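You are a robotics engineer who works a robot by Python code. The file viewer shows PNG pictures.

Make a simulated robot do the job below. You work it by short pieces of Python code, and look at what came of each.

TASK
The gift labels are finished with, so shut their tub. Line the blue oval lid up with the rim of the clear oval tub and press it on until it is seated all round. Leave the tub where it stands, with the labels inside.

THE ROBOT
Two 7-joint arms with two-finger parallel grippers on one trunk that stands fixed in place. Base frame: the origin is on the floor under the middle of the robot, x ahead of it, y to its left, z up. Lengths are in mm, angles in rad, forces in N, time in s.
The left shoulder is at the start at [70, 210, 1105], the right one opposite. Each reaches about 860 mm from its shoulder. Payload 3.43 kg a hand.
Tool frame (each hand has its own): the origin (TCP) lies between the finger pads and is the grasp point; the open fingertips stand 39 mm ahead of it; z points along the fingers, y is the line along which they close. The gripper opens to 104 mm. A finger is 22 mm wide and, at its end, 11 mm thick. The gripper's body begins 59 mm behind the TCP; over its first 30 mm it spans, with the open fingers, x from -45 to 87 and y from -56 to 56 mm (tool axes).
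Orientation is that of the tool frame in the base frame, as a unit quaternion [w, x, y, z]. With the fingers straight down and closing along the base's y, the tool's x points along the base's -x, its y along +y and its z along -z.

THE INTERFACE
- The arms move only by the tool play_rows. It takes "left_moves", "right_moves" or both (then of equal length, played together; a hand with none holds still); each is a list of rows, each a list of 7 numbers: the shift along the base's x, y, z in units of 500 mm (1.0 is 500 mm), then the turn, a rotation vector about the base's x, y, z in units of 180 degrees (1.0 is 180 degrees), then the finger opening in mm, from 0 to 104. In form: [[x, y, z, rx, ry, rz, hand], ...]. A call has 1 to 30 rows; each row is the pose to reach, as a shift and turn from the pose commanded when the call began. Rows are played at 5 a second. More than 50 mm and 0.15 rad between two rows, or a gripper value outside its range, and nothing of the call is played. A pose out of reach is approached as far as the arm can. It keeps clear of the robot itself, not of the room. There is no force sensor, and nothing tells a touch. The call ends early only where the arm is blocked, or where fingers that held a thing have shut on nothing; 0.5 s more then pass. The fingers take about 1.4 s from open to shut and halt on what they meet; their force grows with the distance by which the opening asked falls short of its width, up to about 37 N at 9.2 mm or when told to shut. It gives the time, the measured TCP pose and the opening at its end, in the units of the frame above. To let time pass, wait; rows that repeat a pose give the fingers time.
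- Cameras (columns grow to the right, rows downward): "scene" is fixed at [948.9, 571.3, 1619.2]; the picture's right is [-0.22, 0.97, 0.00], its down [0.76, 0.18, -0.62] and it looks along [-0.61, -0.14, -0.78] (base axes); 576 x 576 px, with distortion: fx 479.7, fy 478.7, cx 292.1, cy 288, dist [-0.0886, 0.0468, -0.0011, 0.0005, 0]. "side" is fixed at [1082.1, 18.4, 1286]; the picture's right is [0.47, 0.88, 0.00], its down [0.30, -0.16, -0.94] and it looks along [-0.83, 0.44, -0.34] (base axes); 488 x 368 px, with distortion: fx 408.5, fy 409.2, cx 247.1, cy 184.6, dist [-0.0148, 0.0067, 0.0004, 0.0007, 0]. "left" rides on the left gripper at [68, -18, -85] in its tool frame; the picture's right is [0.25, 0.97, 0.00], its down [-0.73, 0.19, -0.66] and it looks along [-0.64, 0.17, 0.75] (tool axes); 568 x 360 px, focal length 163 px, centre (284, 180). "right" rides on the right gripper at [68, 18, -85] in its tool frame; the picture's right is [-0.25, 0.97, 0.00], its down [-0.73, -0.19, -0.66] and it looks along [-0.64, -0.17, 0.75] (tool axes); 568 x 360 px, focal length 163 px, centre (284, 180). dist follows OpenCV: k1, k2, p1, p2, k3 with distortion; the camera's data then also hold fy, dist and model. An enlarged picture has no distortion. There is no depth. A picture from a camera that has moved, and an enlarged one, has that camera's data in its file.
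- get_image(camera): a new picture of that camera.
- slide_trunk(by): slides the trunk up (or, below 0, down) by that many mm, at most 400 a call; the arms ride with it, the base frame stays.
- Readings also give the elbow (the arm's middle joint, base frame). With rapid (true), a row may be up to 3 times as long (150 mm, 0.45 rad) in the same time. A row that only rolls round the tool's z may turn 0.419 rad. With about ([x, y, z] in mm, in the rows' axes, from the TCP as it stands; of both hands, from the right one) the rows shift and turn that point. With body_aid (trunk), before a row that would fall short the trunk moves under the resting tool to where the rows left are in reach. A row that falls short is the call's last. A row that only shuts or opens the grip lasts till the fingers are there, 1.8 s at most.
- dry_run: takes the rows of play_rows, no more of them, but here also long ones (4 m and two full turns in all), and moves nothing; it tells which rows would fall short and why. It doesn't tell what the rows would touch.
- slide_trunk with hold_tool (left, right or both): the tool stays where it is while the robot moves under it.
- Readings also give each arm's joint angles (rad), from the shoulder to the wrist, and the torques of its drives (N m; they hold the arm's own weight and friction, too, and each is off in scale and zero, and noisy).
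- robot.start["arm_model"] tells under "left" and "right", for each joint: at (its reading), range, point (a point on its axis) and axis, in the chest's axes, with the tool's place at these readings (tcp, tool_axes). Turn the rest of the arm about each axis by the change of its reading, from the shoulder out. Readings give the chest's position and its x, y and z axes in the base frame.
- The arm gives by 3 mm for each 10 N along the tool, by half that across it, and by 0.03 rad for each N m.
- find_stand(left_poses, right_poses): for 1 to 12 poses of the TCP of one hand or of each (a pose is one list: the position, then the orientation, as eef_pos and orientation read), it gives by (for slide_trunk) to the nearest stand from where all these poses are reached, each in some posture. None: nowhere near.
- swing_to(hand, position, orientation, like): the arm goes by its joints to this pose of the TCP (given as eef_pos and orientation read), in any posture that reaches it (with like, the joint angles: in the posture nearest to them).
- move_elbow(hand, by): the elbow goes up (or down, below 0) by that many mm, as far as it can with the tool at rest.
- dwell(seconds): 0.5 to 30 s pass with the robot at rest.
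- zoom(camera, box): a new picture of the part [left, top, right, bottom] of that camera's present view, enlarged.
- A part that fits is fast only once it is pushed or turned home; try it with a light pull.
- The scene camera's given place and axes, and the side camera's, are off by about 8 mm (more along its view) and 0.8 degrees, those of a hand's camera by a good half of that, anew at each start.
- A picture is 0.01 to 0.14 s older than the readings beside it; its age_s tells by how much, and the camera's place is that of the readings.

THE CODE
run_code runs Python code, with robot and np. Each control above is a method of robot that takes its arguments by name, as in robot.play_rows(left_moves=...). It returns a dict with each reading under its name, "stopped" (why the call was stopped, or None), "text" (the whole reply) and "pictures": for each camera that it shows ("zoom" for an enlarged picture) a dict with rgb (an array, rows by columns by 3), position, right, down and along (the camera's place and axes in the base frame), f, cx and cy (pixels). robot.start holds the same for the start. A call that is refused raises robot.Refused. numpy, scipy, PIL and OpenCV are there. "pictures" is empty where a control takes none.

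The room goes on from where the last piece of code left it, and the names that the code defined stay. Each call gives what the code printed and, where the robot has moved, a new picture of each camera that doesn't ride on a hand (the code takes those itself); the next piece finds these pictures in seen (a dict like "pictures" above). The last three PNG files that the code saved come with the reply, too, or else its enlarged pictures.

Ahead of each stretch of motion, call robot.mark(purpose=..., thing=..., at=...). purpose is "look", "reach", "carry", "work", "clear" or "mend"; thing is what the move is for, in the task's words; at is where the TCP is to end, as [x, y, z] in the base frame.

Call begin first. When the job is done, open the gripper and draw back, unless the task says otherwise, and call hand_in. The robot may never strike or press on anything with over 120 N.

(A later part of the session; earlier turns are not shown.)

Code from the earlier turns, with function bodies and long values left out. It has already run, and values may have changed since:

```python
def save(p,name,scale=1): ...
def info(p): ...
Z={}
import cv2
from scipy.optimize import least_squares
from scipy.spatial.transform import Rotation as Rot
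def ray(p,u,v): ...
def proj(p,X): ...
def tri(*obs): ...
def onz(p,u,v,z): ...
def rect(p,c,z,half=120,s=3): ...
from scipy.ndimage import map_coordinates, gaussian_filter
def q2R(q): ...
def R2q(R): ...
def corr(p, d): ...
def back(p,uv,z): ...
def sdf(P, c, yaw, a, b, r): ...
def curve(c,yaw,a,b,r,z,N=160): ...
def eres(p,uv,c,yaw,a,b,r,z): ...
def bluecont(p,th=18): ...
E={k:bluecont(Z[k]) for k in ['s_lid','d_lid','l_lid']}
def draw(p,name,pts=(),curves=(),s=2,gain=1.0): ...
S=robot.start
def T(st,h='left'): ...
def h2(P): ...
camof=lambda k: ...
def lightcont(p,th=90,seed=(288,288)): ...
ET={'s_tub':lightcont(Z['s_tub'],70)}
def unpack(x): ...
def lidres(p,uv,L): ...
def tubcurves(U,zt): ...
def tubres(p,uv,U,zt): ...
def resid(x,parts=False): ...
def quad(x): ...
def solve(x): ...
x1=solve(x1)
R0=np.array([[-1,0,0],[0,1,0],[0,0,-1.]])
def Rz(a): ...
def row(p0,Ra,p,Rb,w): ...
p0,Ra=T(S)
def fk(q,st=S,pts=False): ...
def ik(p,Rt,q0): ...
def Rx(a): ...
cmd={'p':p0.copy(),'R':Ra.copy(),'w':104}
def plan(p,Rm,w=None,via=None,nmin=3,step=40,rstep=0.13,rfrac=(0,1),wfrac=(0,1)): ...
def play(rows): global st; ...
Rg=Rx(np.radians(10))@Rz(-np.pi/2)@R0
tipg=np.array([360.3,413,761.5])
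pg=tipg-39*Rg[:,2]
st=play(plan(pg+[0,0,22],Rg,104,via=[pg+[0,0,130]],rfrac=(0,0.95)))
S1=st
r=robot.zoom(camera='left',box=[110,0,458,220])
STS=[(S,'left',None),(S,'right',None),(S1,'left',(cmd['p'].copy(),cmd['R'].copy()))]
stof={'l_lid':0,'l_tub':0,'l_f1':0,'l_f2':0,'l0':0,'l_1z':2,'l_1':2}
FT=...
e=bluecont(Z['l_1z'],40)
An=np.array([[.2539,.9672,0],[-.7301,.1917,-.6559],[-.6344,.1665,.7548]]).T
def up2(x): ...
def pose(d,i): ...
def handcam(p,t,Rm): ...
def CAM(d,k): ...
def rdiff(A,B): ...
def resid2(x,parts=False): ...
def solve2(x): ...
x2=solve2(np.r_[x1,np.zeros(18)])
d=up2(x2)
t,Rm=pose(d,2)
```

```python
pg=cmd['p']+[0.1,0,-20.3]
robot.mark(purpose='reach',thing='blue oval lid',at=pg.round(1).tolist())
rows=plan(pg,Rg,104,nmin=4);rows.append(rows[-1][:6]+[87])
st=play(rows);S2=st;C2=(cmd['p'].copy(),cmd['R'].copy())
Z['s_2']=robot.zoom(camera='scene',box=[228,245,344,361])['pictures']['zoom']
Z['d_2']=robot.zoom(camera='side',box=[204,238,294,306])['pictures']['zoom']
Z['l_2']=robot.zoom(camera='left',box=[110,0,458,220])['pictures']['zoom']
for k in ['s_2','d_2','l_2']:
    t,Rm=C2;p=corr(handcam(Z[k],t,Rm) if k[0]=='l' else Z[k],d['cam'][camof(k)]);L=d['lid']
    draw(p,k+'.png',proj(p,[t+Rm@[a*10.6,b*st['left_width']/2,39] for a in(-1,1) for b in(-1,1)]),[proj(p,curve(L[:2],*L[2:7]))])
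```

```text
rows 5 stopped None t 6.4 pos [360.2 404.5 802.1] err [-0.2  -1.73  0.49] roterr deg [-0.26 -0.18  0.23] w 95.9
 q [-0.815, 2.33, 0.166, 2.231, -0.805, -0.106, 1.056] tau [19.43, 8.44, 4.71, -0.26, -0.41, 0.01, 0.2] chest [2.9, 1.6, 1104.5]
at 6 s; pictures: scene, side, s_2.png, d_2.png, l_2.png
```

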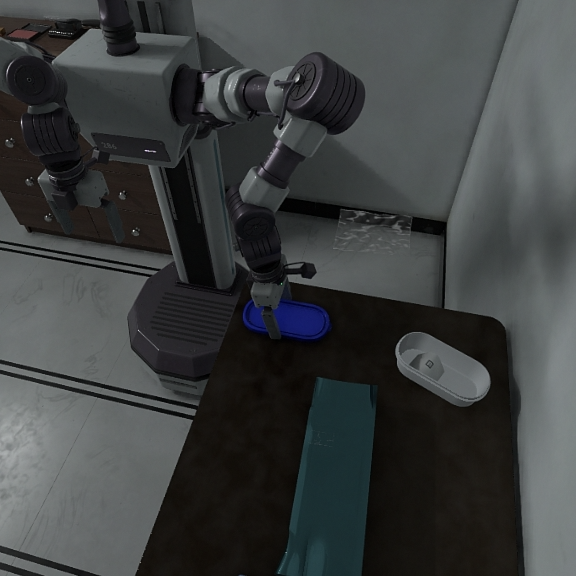

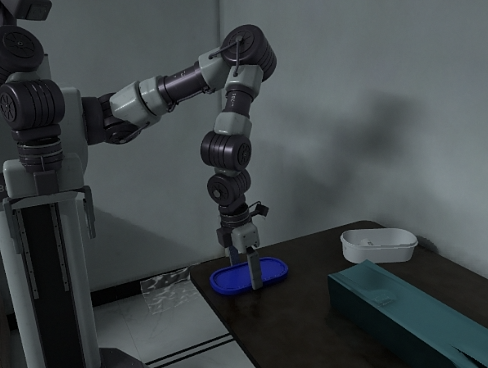

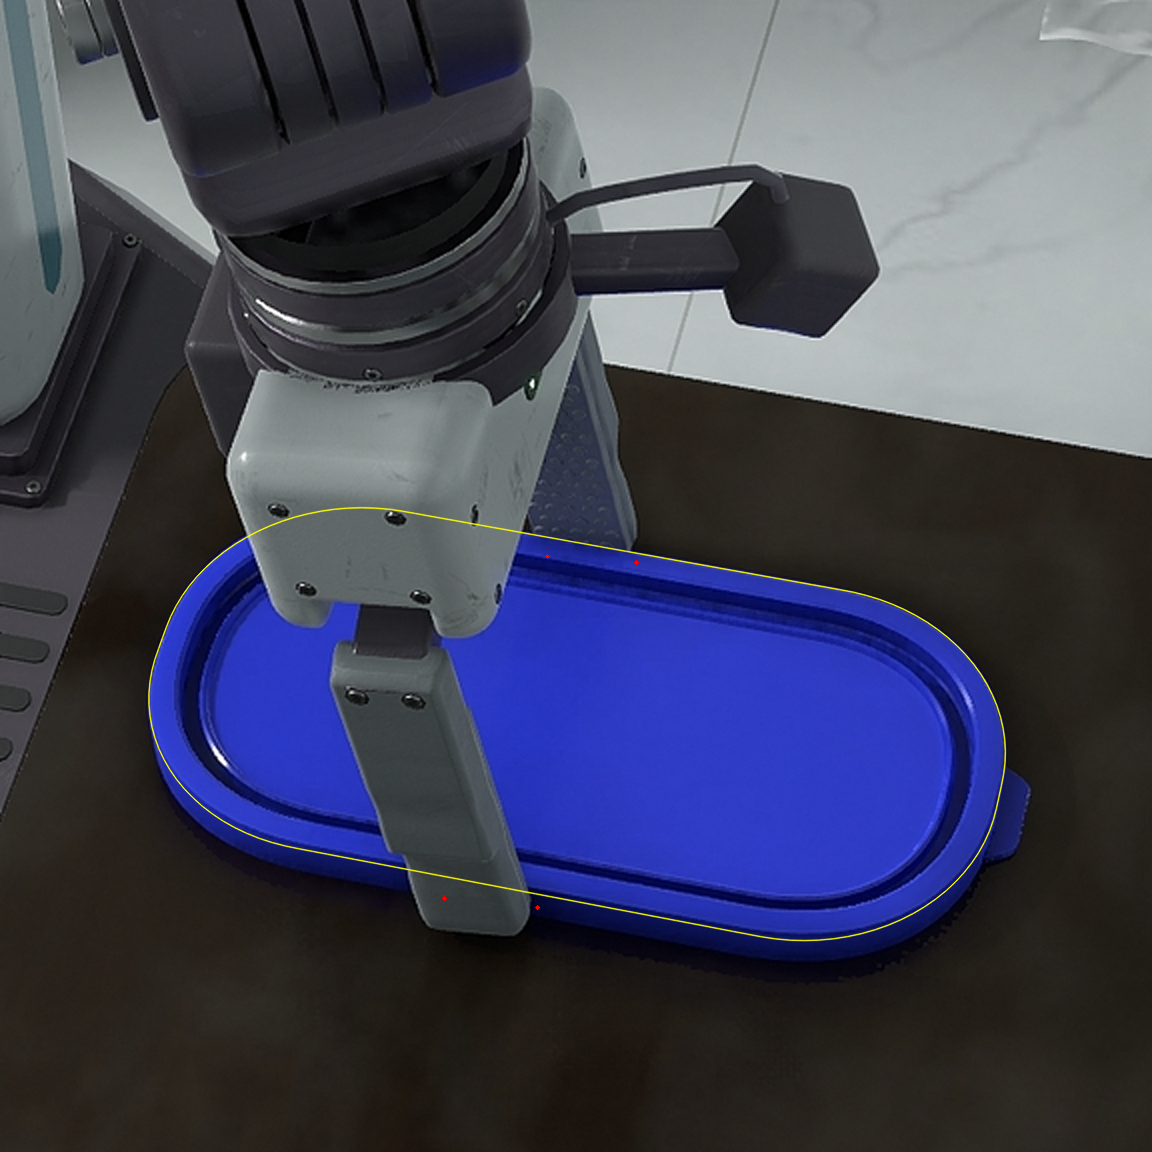

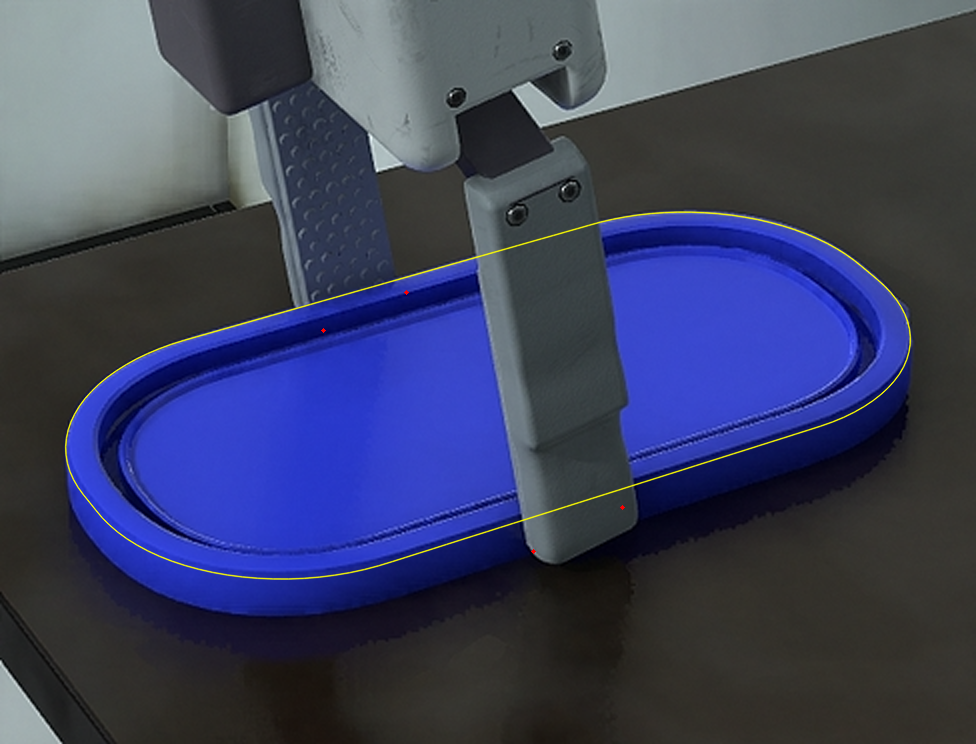

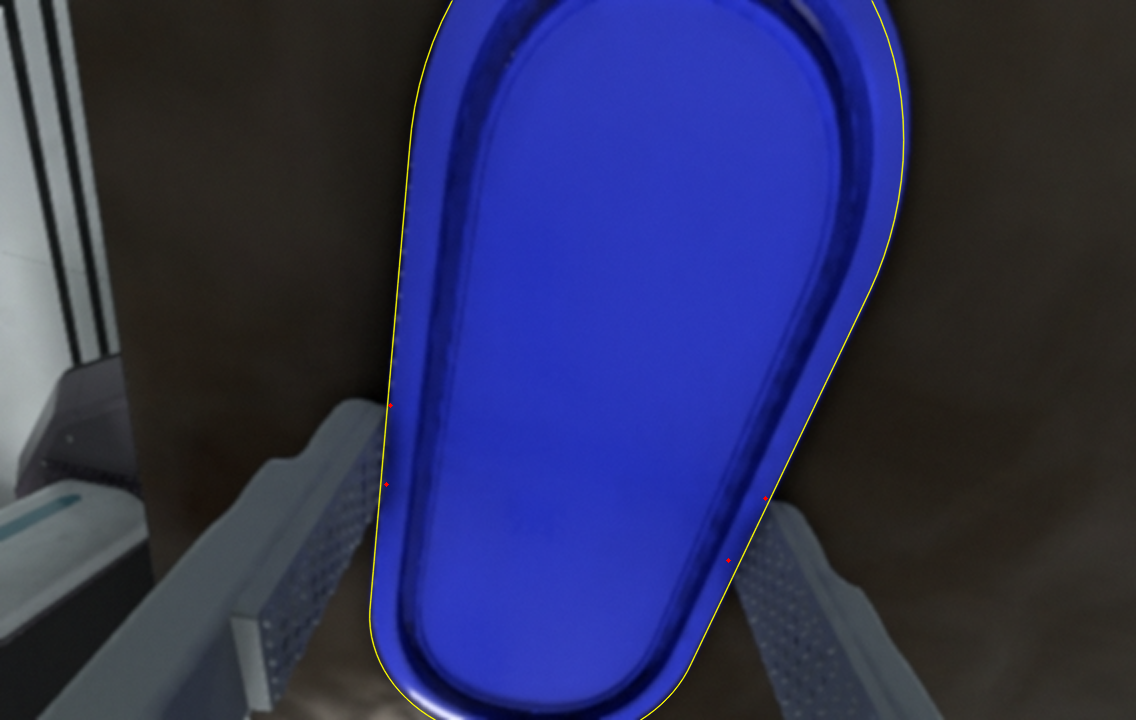

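```python
L=d['lid'];U=d['tub']
dyaw=-(U[2]-L[2]);Rt=Rz(dyaw)@Rg
off=cmd['p']-np.array([L[0],L[1],L[7]])   # TCP command from the lid's bottom centre
pt=np.array([U[0],U[1],U[6]+8])+Rz(dyaw)@off
rows=plan(pt,Rt,via=[cmd['p']+[0,0,120],cmd['p']+[10,40,130],pt+[0,0,65]],rfrac=(0.1,0.9),step=32)
print(np.array(rows)[:,:3]*500+[L[0],L[1],L[7]])
r=robot.dry_run(left_moves=[[float(v) for v in r] for r in rows]+[row(cmd['p'],cmd['R'],pt+[4,6,-35],Rt,87)]);print(r['text'])
if 'every row' in r['text']:
    robot.mark(purpose='carry',thing='blue oval lid',at=pt.round(1).tolist())
    st=play(rows);S3=st;C3=(cmd['p'].copy(),cmd['R'].copy())
    Z['s_3']=robot.zoom(camera='scene',box=[385,310,501,426])['pictures']['zoom']
    Z['d_3']=robot.zoom(camera='side',box=[334,212,424,280])['pictures']['zoom']
    Z['l_3']=robot.zoom(camera='left',box=[110,0,458,220])['pictures']['zoom']
    for k in ['s_3','d_3','l_3']:
        t,Rm=C3;p=corr(handcam(Z[k],t,Rm) if k[0]=='l' else Z[k],d['cam'][camof(k)])
        draw(p,k+'.png',[],[proj(p,curve(U[:2],U[2],*L[3:6],U[6]+17)),proj(p,curve(*tubcurves(U,L[7])[0]))])
```

```text
[[360.16 420.55 770.83]
 [360.37 421.41 786.18]
 [361.02 424.33 805.32]
 [362.7  432.07 826.64]
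 [366.04 448.02 846.28]
 [370.87 471.62 860.29]
 [376.47 499.46 868.8 ]
 [382.41 529.34 873.45]
 [388.46 560.08 875.39]
 [394.49 590.89 875.28]
 [400.37 621.1  873.48]
 [405.98 650.06 870.22]
 [411.21 677.14 865.58]
 [415.92 701.65 859.58]
 [419.98 722.81 852.11]
 [423.18 739.55 842.95]
 [425.19 750.1  832.09]
 [425.74 753.02 821.85]]
every row is in reach
rows 18 stopped None t 10.7 pos [425.8 737.4 861.6] err [-0.22 -1.44 -1.82] roterr deg [ 0.02 -0.02  0.29] w 95.9
 q [-0.925, 2.161, -0.115, 0.946, -0.613, 0.707, -0.264] tau [20.38, 14.37, 2.59, -5.8, -0.11, -0.06, 0.18] chest [4.2, 2.7, 1104.8]
at 11 s; pictures: scene, side, s_3.png, d_3.png, l_3.png
```

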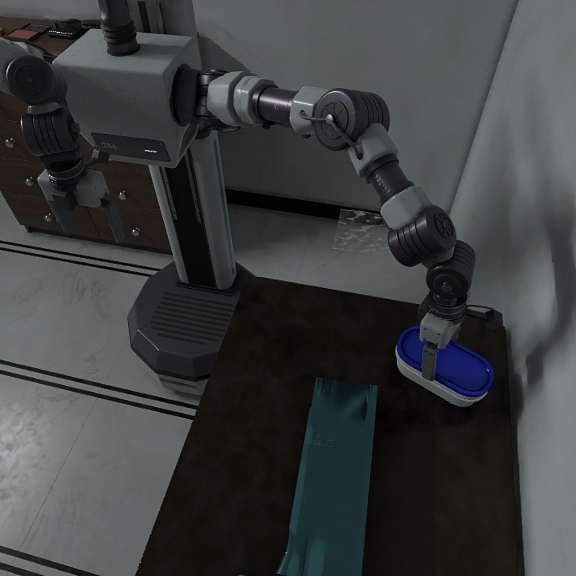

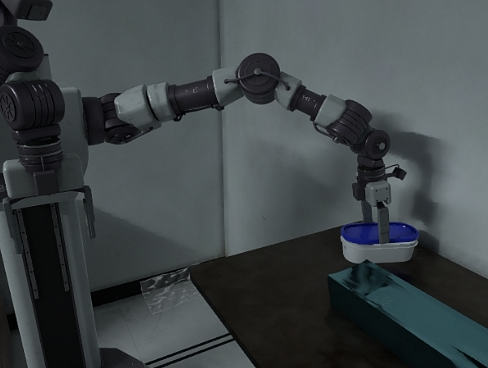

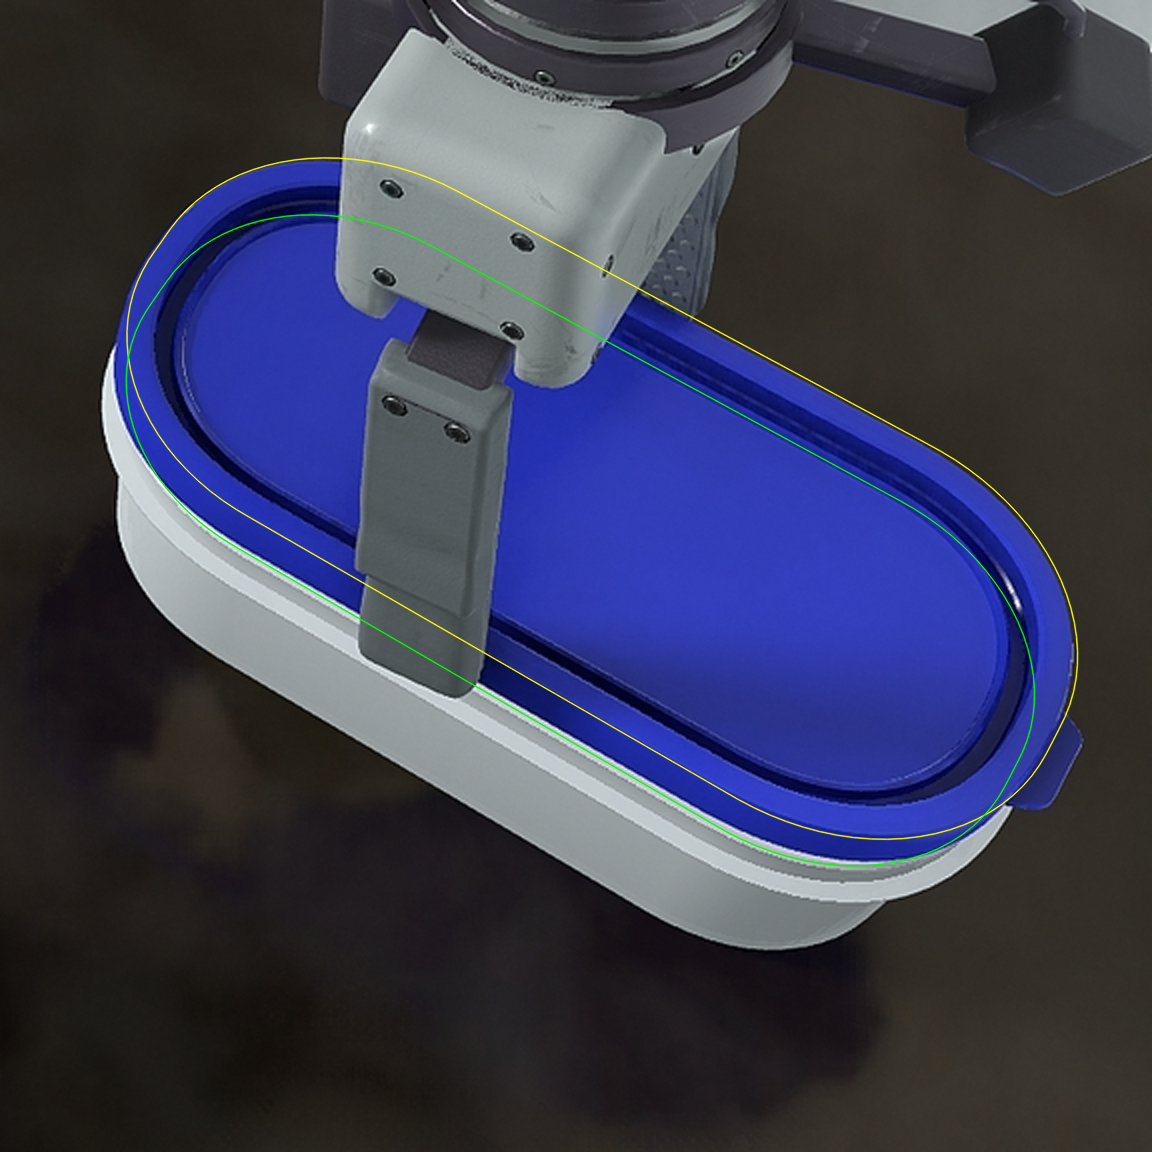

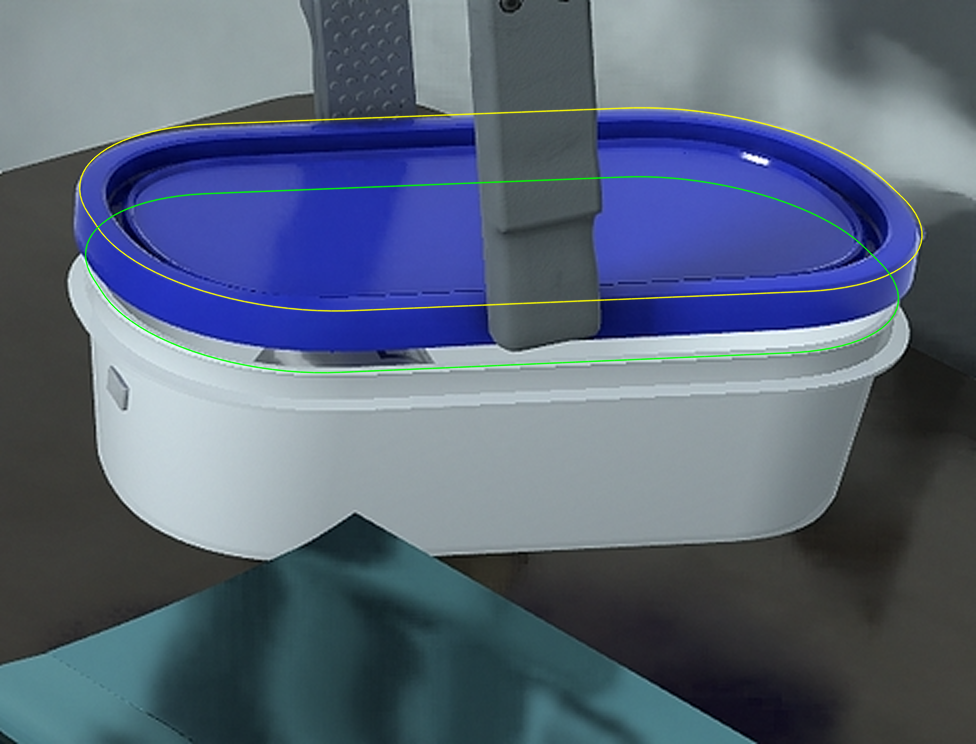

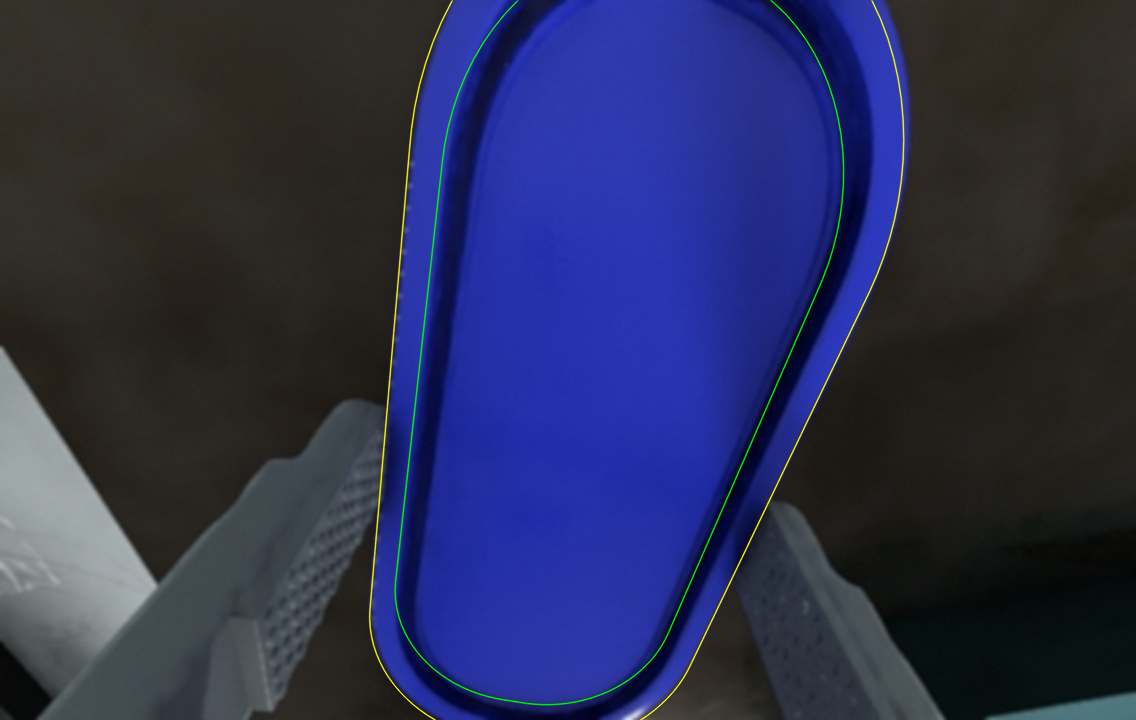

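```python
def tiltcam(p,c,rx,ry):
    M=Rot.from_rotvec(np.radians([rx,ry,0])).as_matrix().T
    q=dict(p);q['position']=M@(p['position']-c)+c
    for k in('right','down','along'):q[k]=M@p[k]
    return q
def fitlid(ks,z0,show=True):
    P={k:corr(Z[k],d['cam'][camof(k)]) for k in ks};EE={k:bluecont(Z[k],35) for k in ks}
    def f(y,parts=False):
        out={}
        for k in ks:
            s=y[6];LL=[y[0],y[1],y[2],L[3]*s,L[4]*s,L[5]*s,y[3],y[3]-y[7]]
            out[k]=lidres(tiltcam(P[k],np.array([y[0],y[1],y[3]]),y[4],y[5]),EE[k],np.array(LL))
        return out if parts else np.r_[np.concatenate(list(out.values())),(y[6]-1)/.005,(y[7]-9)/.3]
    y=least_squares(f,[U[0],U[1],U[2],z0,0,0,1,9],loss='cauchy',f_scale=2).x
    y=least_squares(f,y,loss='cauchy',f_scale=.5).x
    print('lid-tub dx,dy',y[:2]-U[:2],'dyaw deg',np.degrees(y[2]-U[2]).round(2),'top above rim',(y[3]-U[6]).round(2),'tilt',y[4:6],'scale',y[6].round(4),'h',y[7].round(2),[np.median(abs(v)).round(2) for v in f(y,True).values()])
    if show:
        for k in ks:
            p=tiltcam(P[k],np.array([y[0],y[1],y[3]]),y[4],y[5]);draw(p,k+'.png',EE[k],[proj(p,curve(y[:2],y[2],*(L[3:6]*y[6]),z)) for z in(y[3],y[3]-y[7])])
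    return y
y3=fitlid(['s_3','d_3'],830)
# tub from the same two cameras only
def ftub(u): return np.r_[np.concatenate([tubres(CAM(d,k),ET[k],u,L[7]) for k in('s_tub','d_tub')]),(u[10]-1)/2]
U2=least_squares(ftub,U,loss='cauchy',f_scale=.7).x;print(U,U2,np.degrees(U2[2]-U[2]),sep='\n')
```

```text
lid-tub dx,dy [ 0.3  -1.03] dyaw deg -0.03 top above rim 16.64 tilt [ 0.42 -0.19] scale 1.0002 h 8.98 [np.float64(0.48), np.float64(0.25)]
[431.43 751.94   0.41  92.59  44.36  40.69 813.85   3.53   8.78   7.22   0.89  -0.01]
[431.51 751.91   0.41  92.93  44.53  41.29 813.73   3.21   8.94   7.38   1.03  -0.01]
-0.061469740292517706
at 11 s; pictures: s_3.png, d_3.png
```

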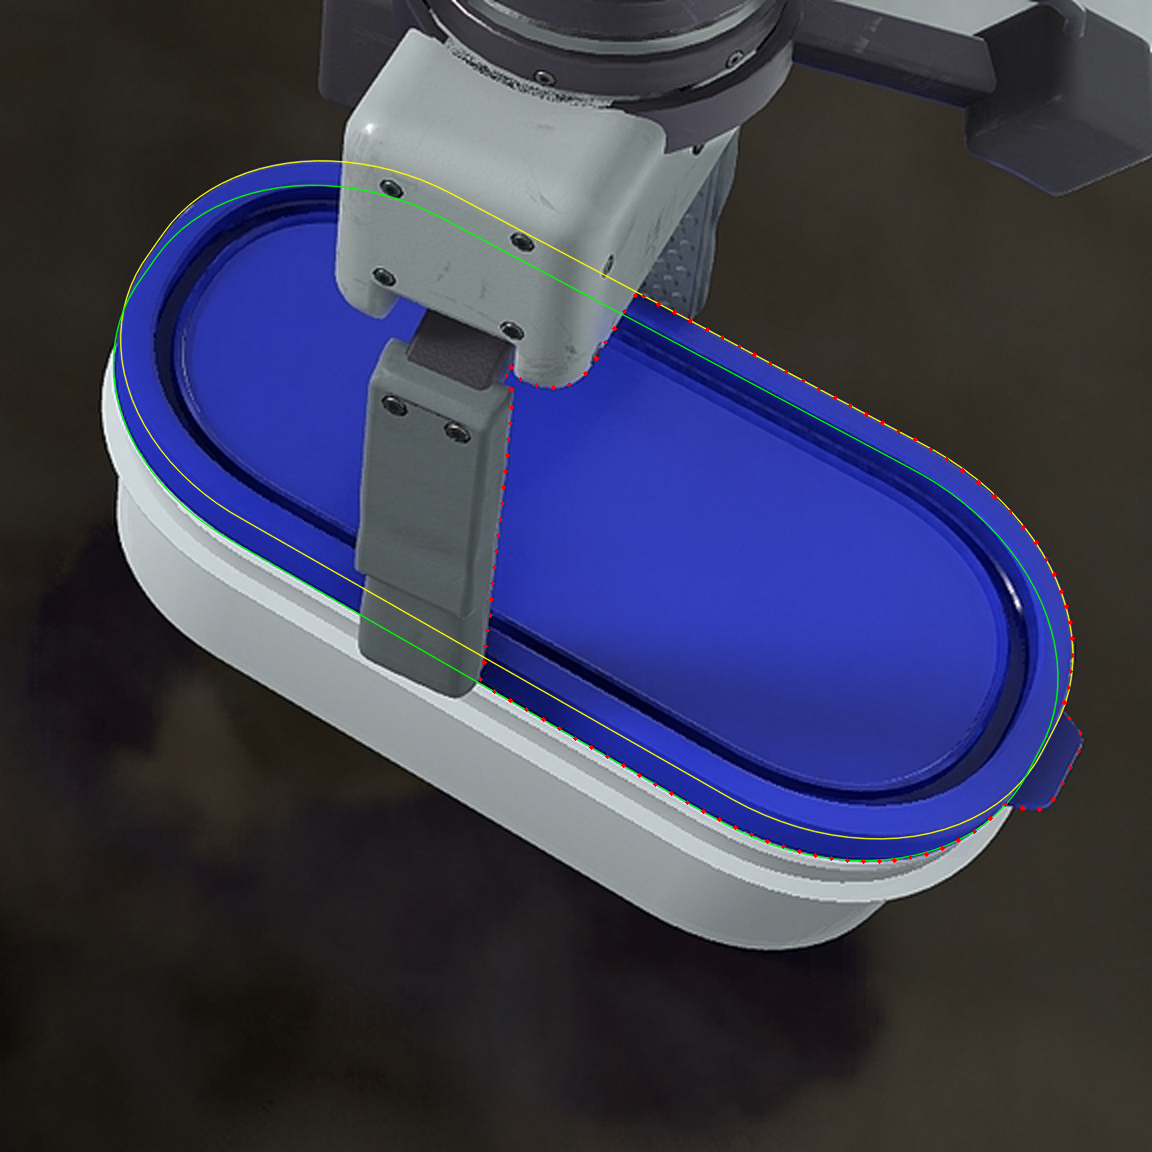

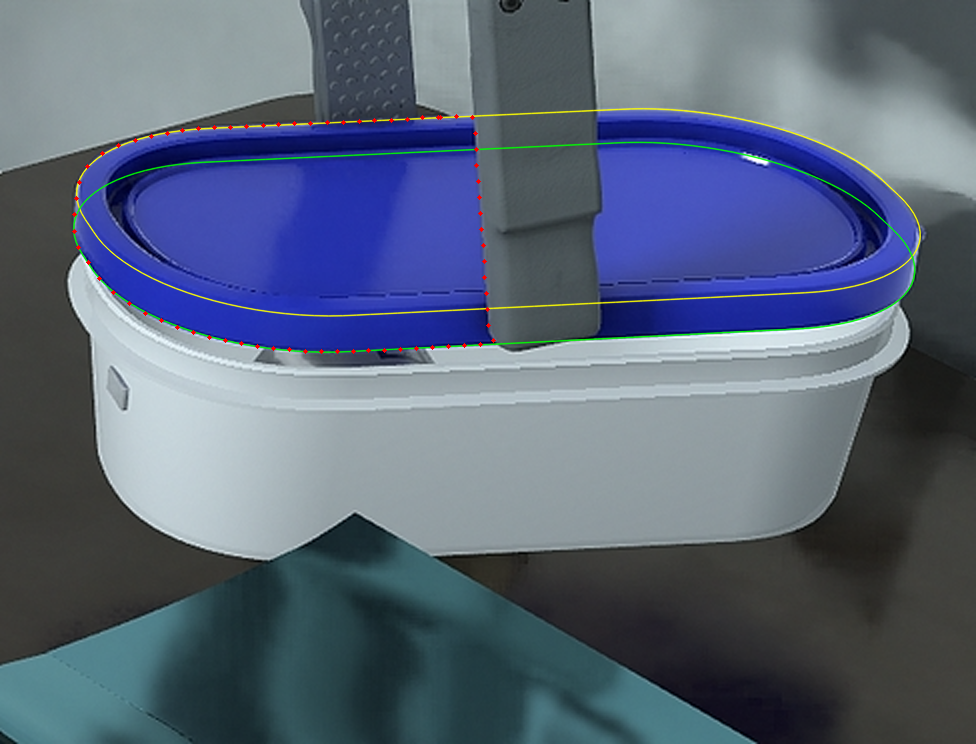

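```python
def bluecont(p,th=18):
    im=gaussian_filter(p['rgb'].astype(float),(0.7,0.7,0)); bl=im[...,2]-(im[...,0]+im[...,1])/2
    m=(bl>th).astype('uint8'); m=cv2.morphologyEx(m,cv2.MORPH_OPEN,np.ones((3,3)))
    cl,_=cv2.findContours(m,cv2.RETR_EXTERNAL,cv2.CHAIN_APPROX_NONE);out=[];cl=[c for c in cl if cv2.contourArea(c)>2000]
    hull=cv2.convexHull(np.vstack(cl))
    for c in cl:
        c=c[:,0].astype(float)
        cs=gaussian_filter(c,(4,0),mode='wrap'); t=np.roll(cs,-1,0)-np.roll(cs,1,0); n=np.c_[t[:,1],-t[:,0]]; n/=np.linalg.norm(n,axis=1)[:,None]+1e-9
        if np.mean(np.sum(n*(cs-cs.mean(0)),1))<0:n=-n
        ts=np.arange(-4,3.01,0.1)
        for P,N in zip(cs[::8],n[::8]):
            if cv2.pointPolygonTest(hull,(float(P[0]),float(P[1])),True)>12:continue
            Ln=P+np.outer(ts,N); v=map_coordinates(bl,[Ln[:,1],Ln[:,0]],order=3,mode='nearest'); out.append(Ln[np.argmin(np.gradient(v))])
    return np.array(out)
y3=fitlid(['s_3','d_3'],830,False)
dxy=U2[:2]-y3[:2]
def look(n,z0=818,show=False):
    Z[f's_{n}']=robot.zoom(camera='scene',box=[385,310,501,426])['pictures']['zoom']
    Z[f'd_{n}']=robot.zoom(camera='side',box=[334,212,424,280])['pictures']['zoom']
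    Z[f'l_{n}']=robot.zoom(camera='left',box=[110,0,458,220])['pictures']['zoom']
    y=fitlid([f's_{n}',f'd_{n}'],z0,False)
    for k in (f's_{n}',f'd_{n}'):
        p=corr(Z[k],d['cam'][camof(k)]);draw(p,k+'.png',[],[proj(p,curve(*tubcurves(U2,L[7])[2]))] if show else [])
    draw(Z[f'l_{n}'],f'l_{n}.png')
    return y
if np.linalg.norm(dxy)<2.5 and max(abs(y3[4:6]))<1:
    pp=cmd['p']+[dxy[0],dxy[1],-(y3[3]-U[6]-2)-1.5]
    robot.mark(purpose='carry',thing='blue oval lid',at=pp.round(1).tolist())
    st=play(plan(pp,Rt,via=[cmd['p']+[dxy[0],dxy[1],-1],cmd['p']+[dxy[0],dxy[1],-3]],nmin=6));S4=st
    y4=look(4,show=True)
```

```text
lid-tub dx,dy [ 0.19 -0.95] dyaw deg 0.01 top above rim 16.53 tilt [ 0.39 -0.16] scale 0.9996 h 8.99 [np.float64(0.27), np.float64(0.21)]
rows 6 stopped None t 12.1 pos [426.3 738.8 848.6] err [ 0.4  -0.96  1.21] roterr deg [-0.07 -0.07  0.19] w 95.9
 q [-0.976, 2.152, -0.091, 0.929, -0.583, 0.705, -0.253] tau [17.56, 11.84, 2.07, -4.83, 0.09, -0.03, 0.03] chest [3.4, 1.8, 1103.3]
lid-tub dx,dy [ 0.46 -0.76] dyaw deg 0.26 top above rim 3.12 tilt [ 0.16 -0.16] scale 0.9996 h 8.98 [np.float64(0.25), np.float64(0.18)]
at 12 s; pictures: scene, side, s_4.png, d_4.png, l_4.png
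```

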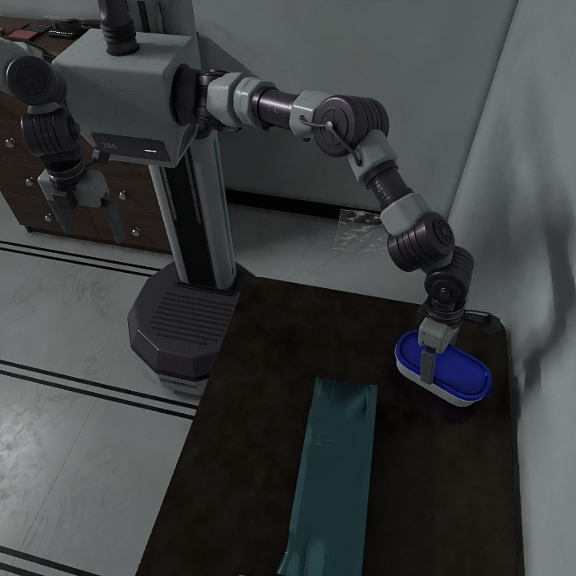

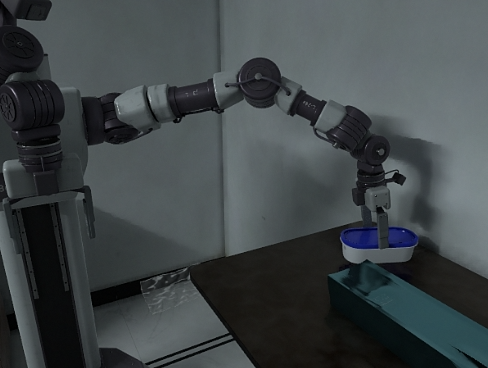

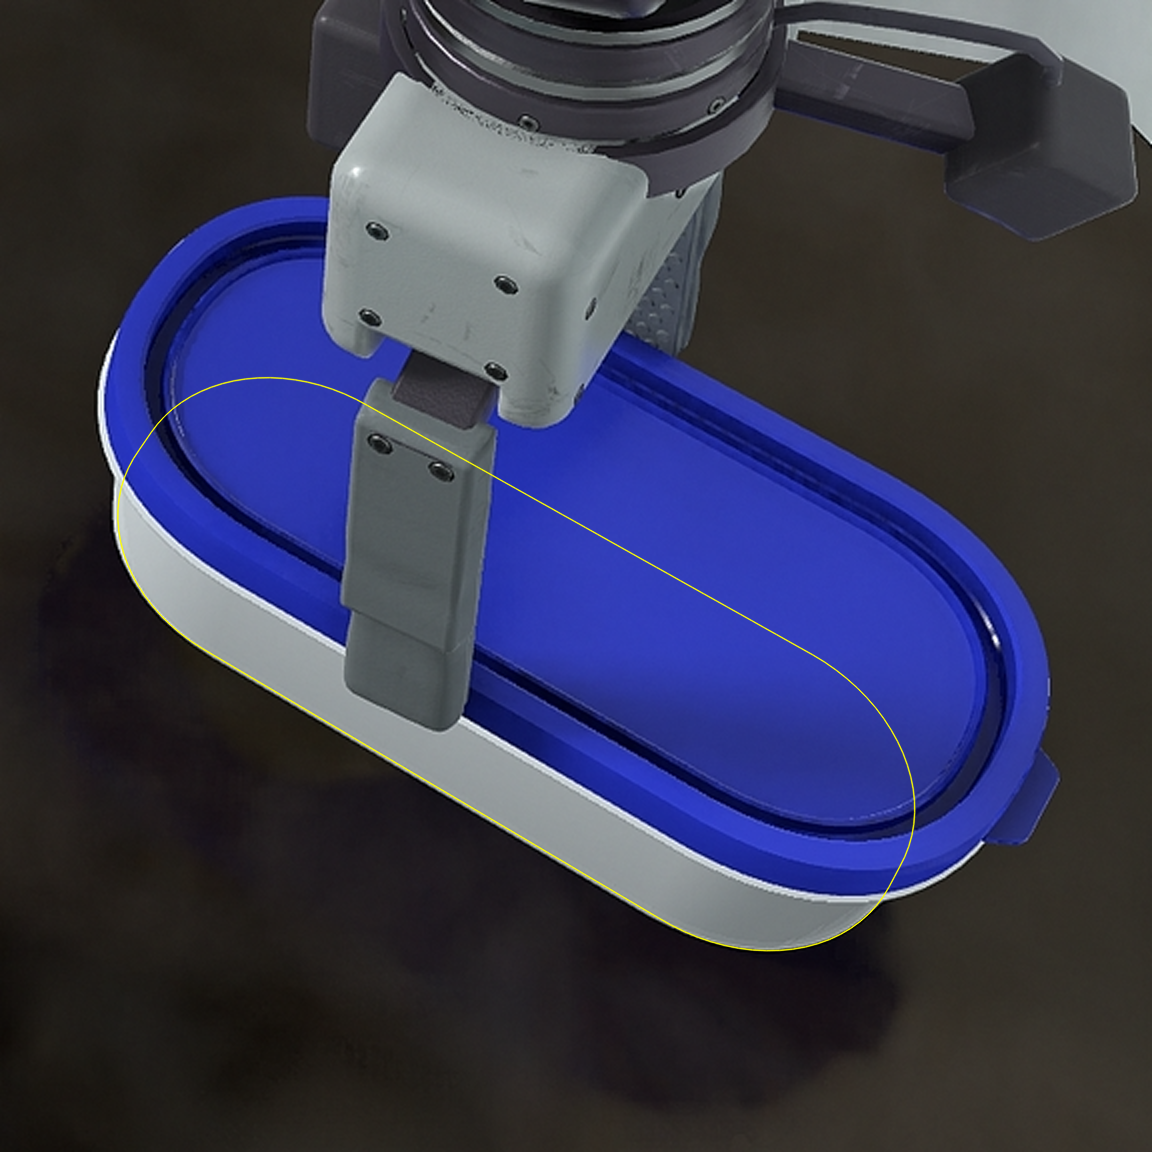

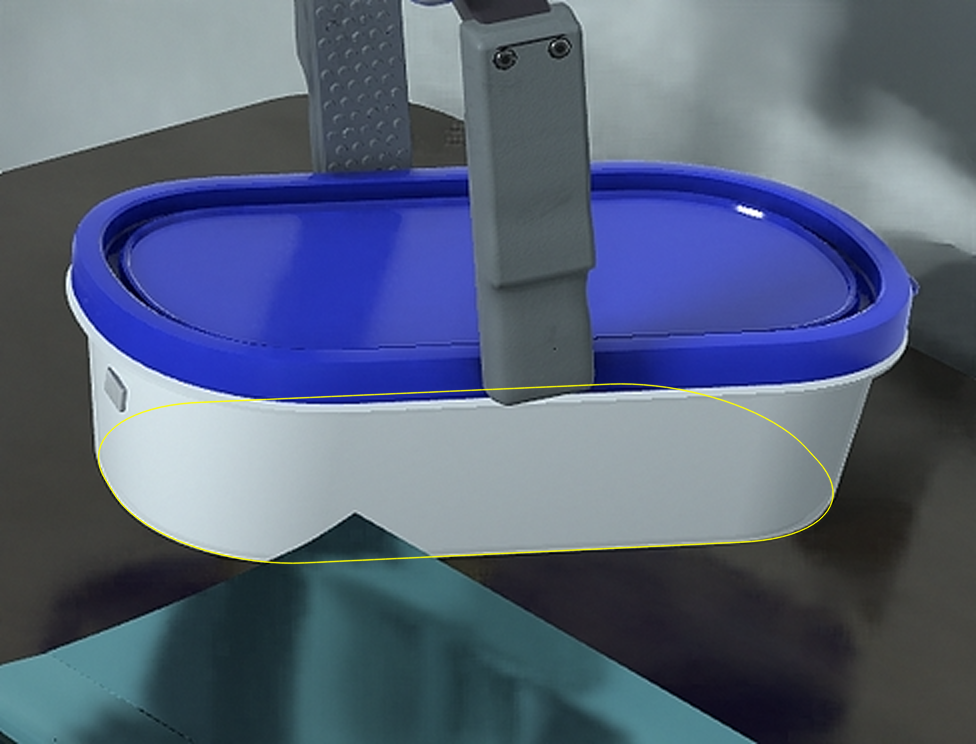

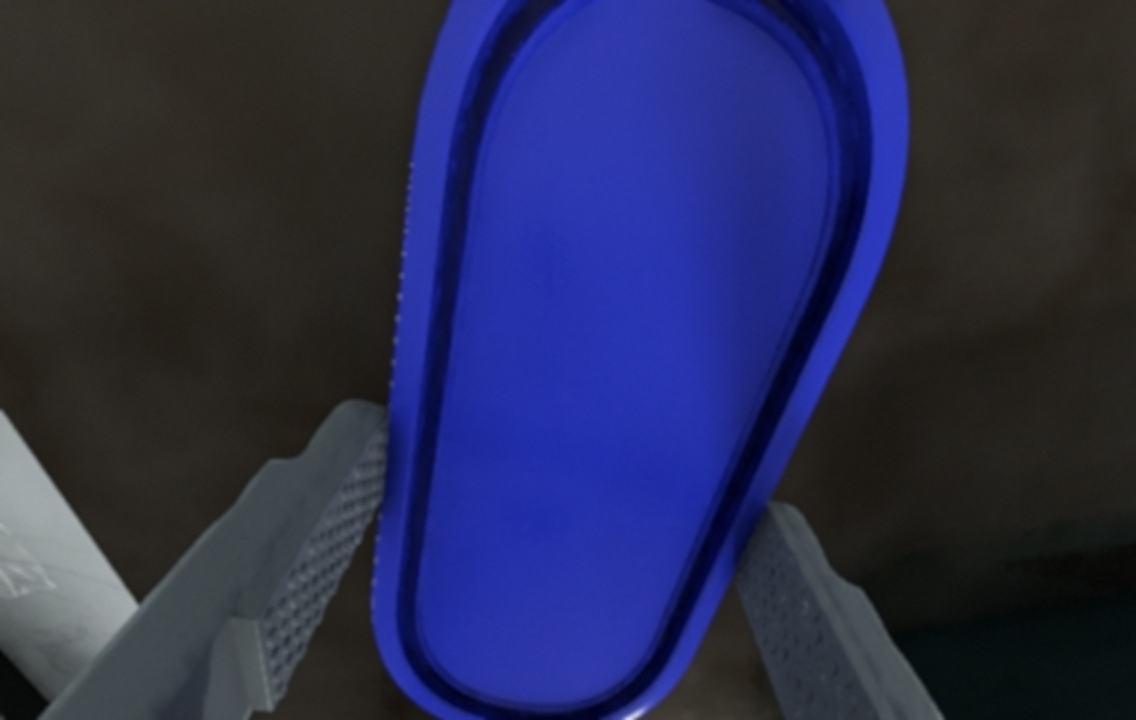

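```python
e_=np.array([np.sin(U[2]),np.cos(U[2]),0]);n_=np.array([np.cos(U[2]),-np.sin(U[2]),0])
def force(s,ref=S3):
    q=np.array(s['left_joint angles']);J=np.array([(fk(q+np.eye(7)[i]*1e-4)[0]-fk(q)[0])/1e-4/1000 for i in range(7)])
    dt=np.array(s['left_joint torques'])-np.array(ref['left_joint torques'])
    return np.linalg.lstsq(J,dt,rcond=None)[0]
print('F before',force(S4))
pp=cmd['p']+[0,0,-10]+0.8*e_
robot.mark(purpose='work',thing='blue oval lid',at=pp.round(1).tolist())
st=play(plan(pp,Rt,nmin=6));S5=st;print('F',force(st))
y5=look(5,show=True)
```

```text
F before [ 1.45  3.04 -8.78]
rows 6 stopped None t 13.5 pos [426.1 738.4 848.1] err [-0.12 -2.09 10.71] roterr deg [ 0.18 -0.04  0.14] w 95.9
 q [-1.0, 2.154, -0.082, 0.913, -0.571, 0.71, -0.248] tau [10.89, 6.09, 1.87, 0.42, 0.3, 0.32, 0.14] chest [2.6, -0.8, 1104.6]
F [  3.59   4.17 -30.12]
lid-tub dx,dy [ 0.43 -0.93] dyaw deg 0.36 top above rim 1.89 tilt [ 0.23 -0.11] scale 0.9996 h 8.97 [np.float64(0.24), np.float64(0.19)]
at 13 s; pictures: scene, side, s_5.png, d_5.png, l_5.png
```

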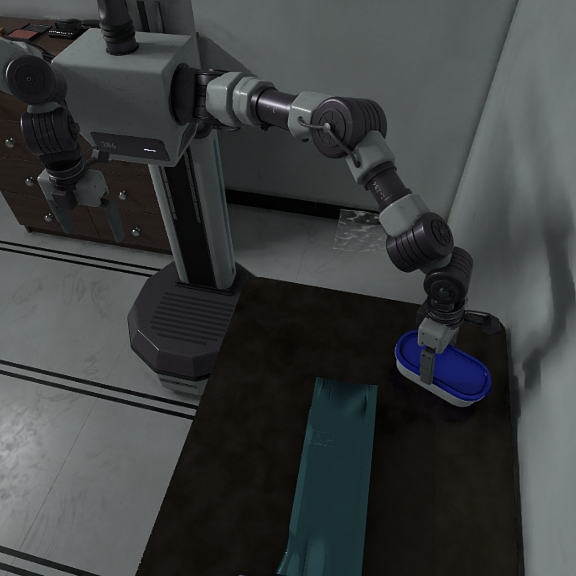

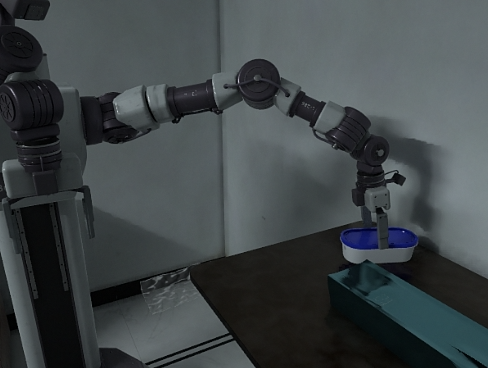

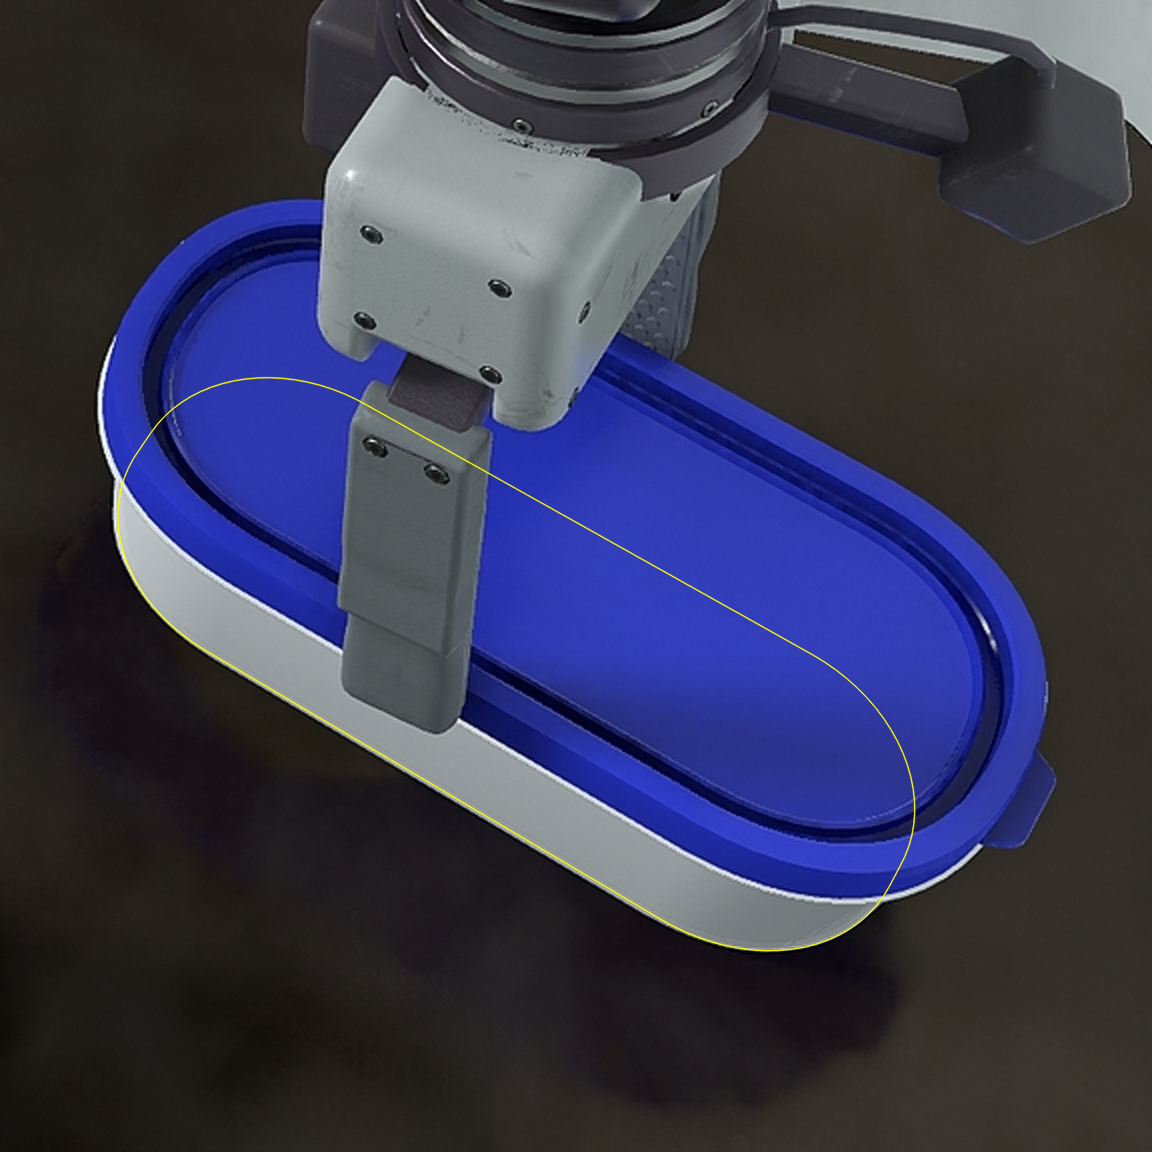

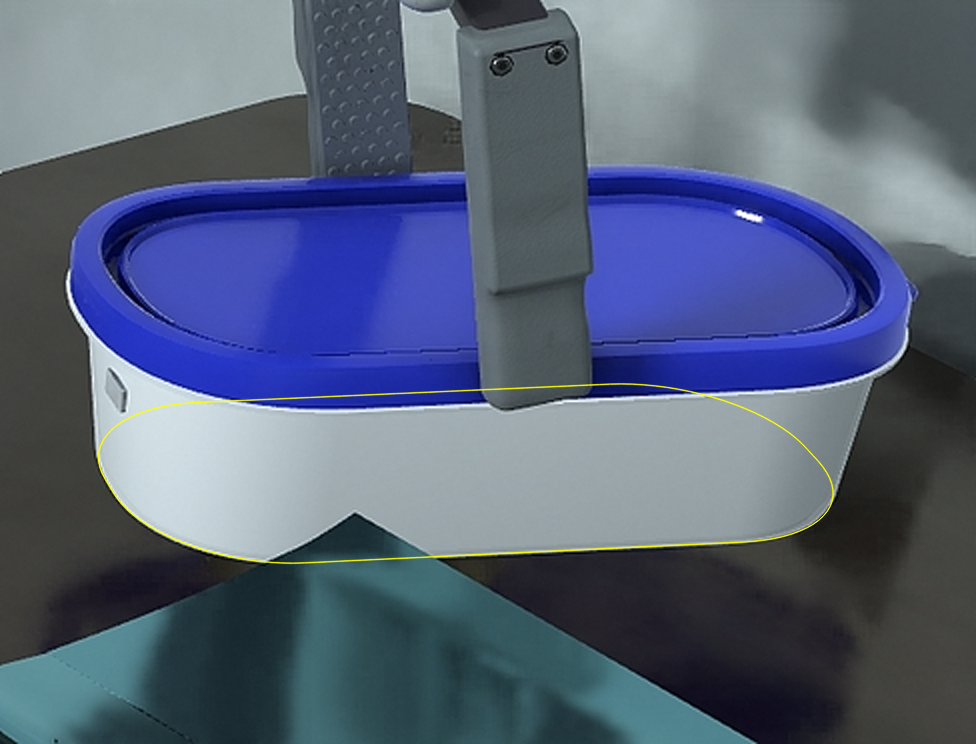

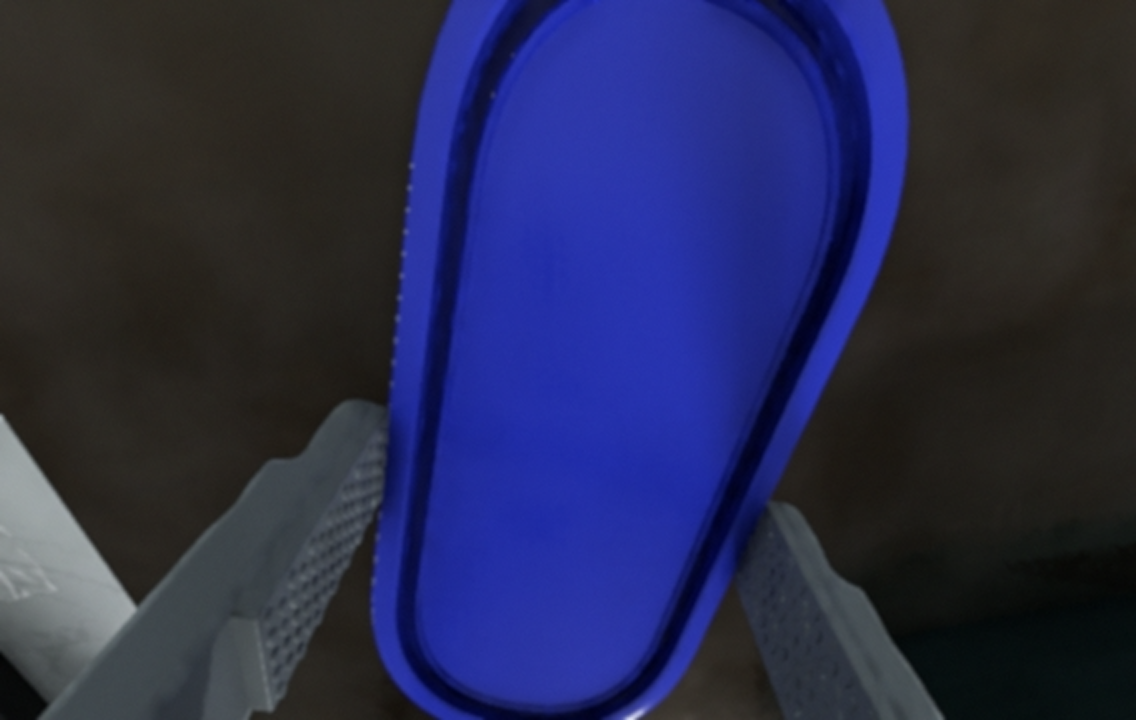

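```python
zn=C3[0][2]-(y3[3]-y5[3]);print(zn)
pn=cmd['p']-0.8*e_;pn[2]=zn
robot.mark(purpose='work',thing='blue oval lid',at=(pn+[0,0,4]).round(1).tolist())
st=play(plan(pn+[0,0,4],Rt,nmin=5));S6=st;print('F',force(st))
y6=look(6,820,show=True)
```

```text
848.7815079459501
rows 5 stopped None t 14.8 pos [425.  738.1 853.3] err [-0.9  -1.66  0.52] roterr deg [-0.35  0.16  0.04] w 95.9
 q [-0.955, 2.154, -0.105, 0.937, -0.59, 0.709, -0.26] tau [19.98, 14.98, 2.4, -6.07, -0.08, 0.07, 0.22] chest [3.3, 3.5, 1104.8]
F [0.3  0.23 0.04]
lid-tub dx,dy [-0.26 -0.71] dyaw deg 0.4 top above rim 7.06 tilt [-0.18  0.04] scale 0.9996 h 8.98 [np.float64(0.27), np.float64(0.19)]
at 15 s; pictures: scene, side, s_6.png, d_6.png, l_6.png
```

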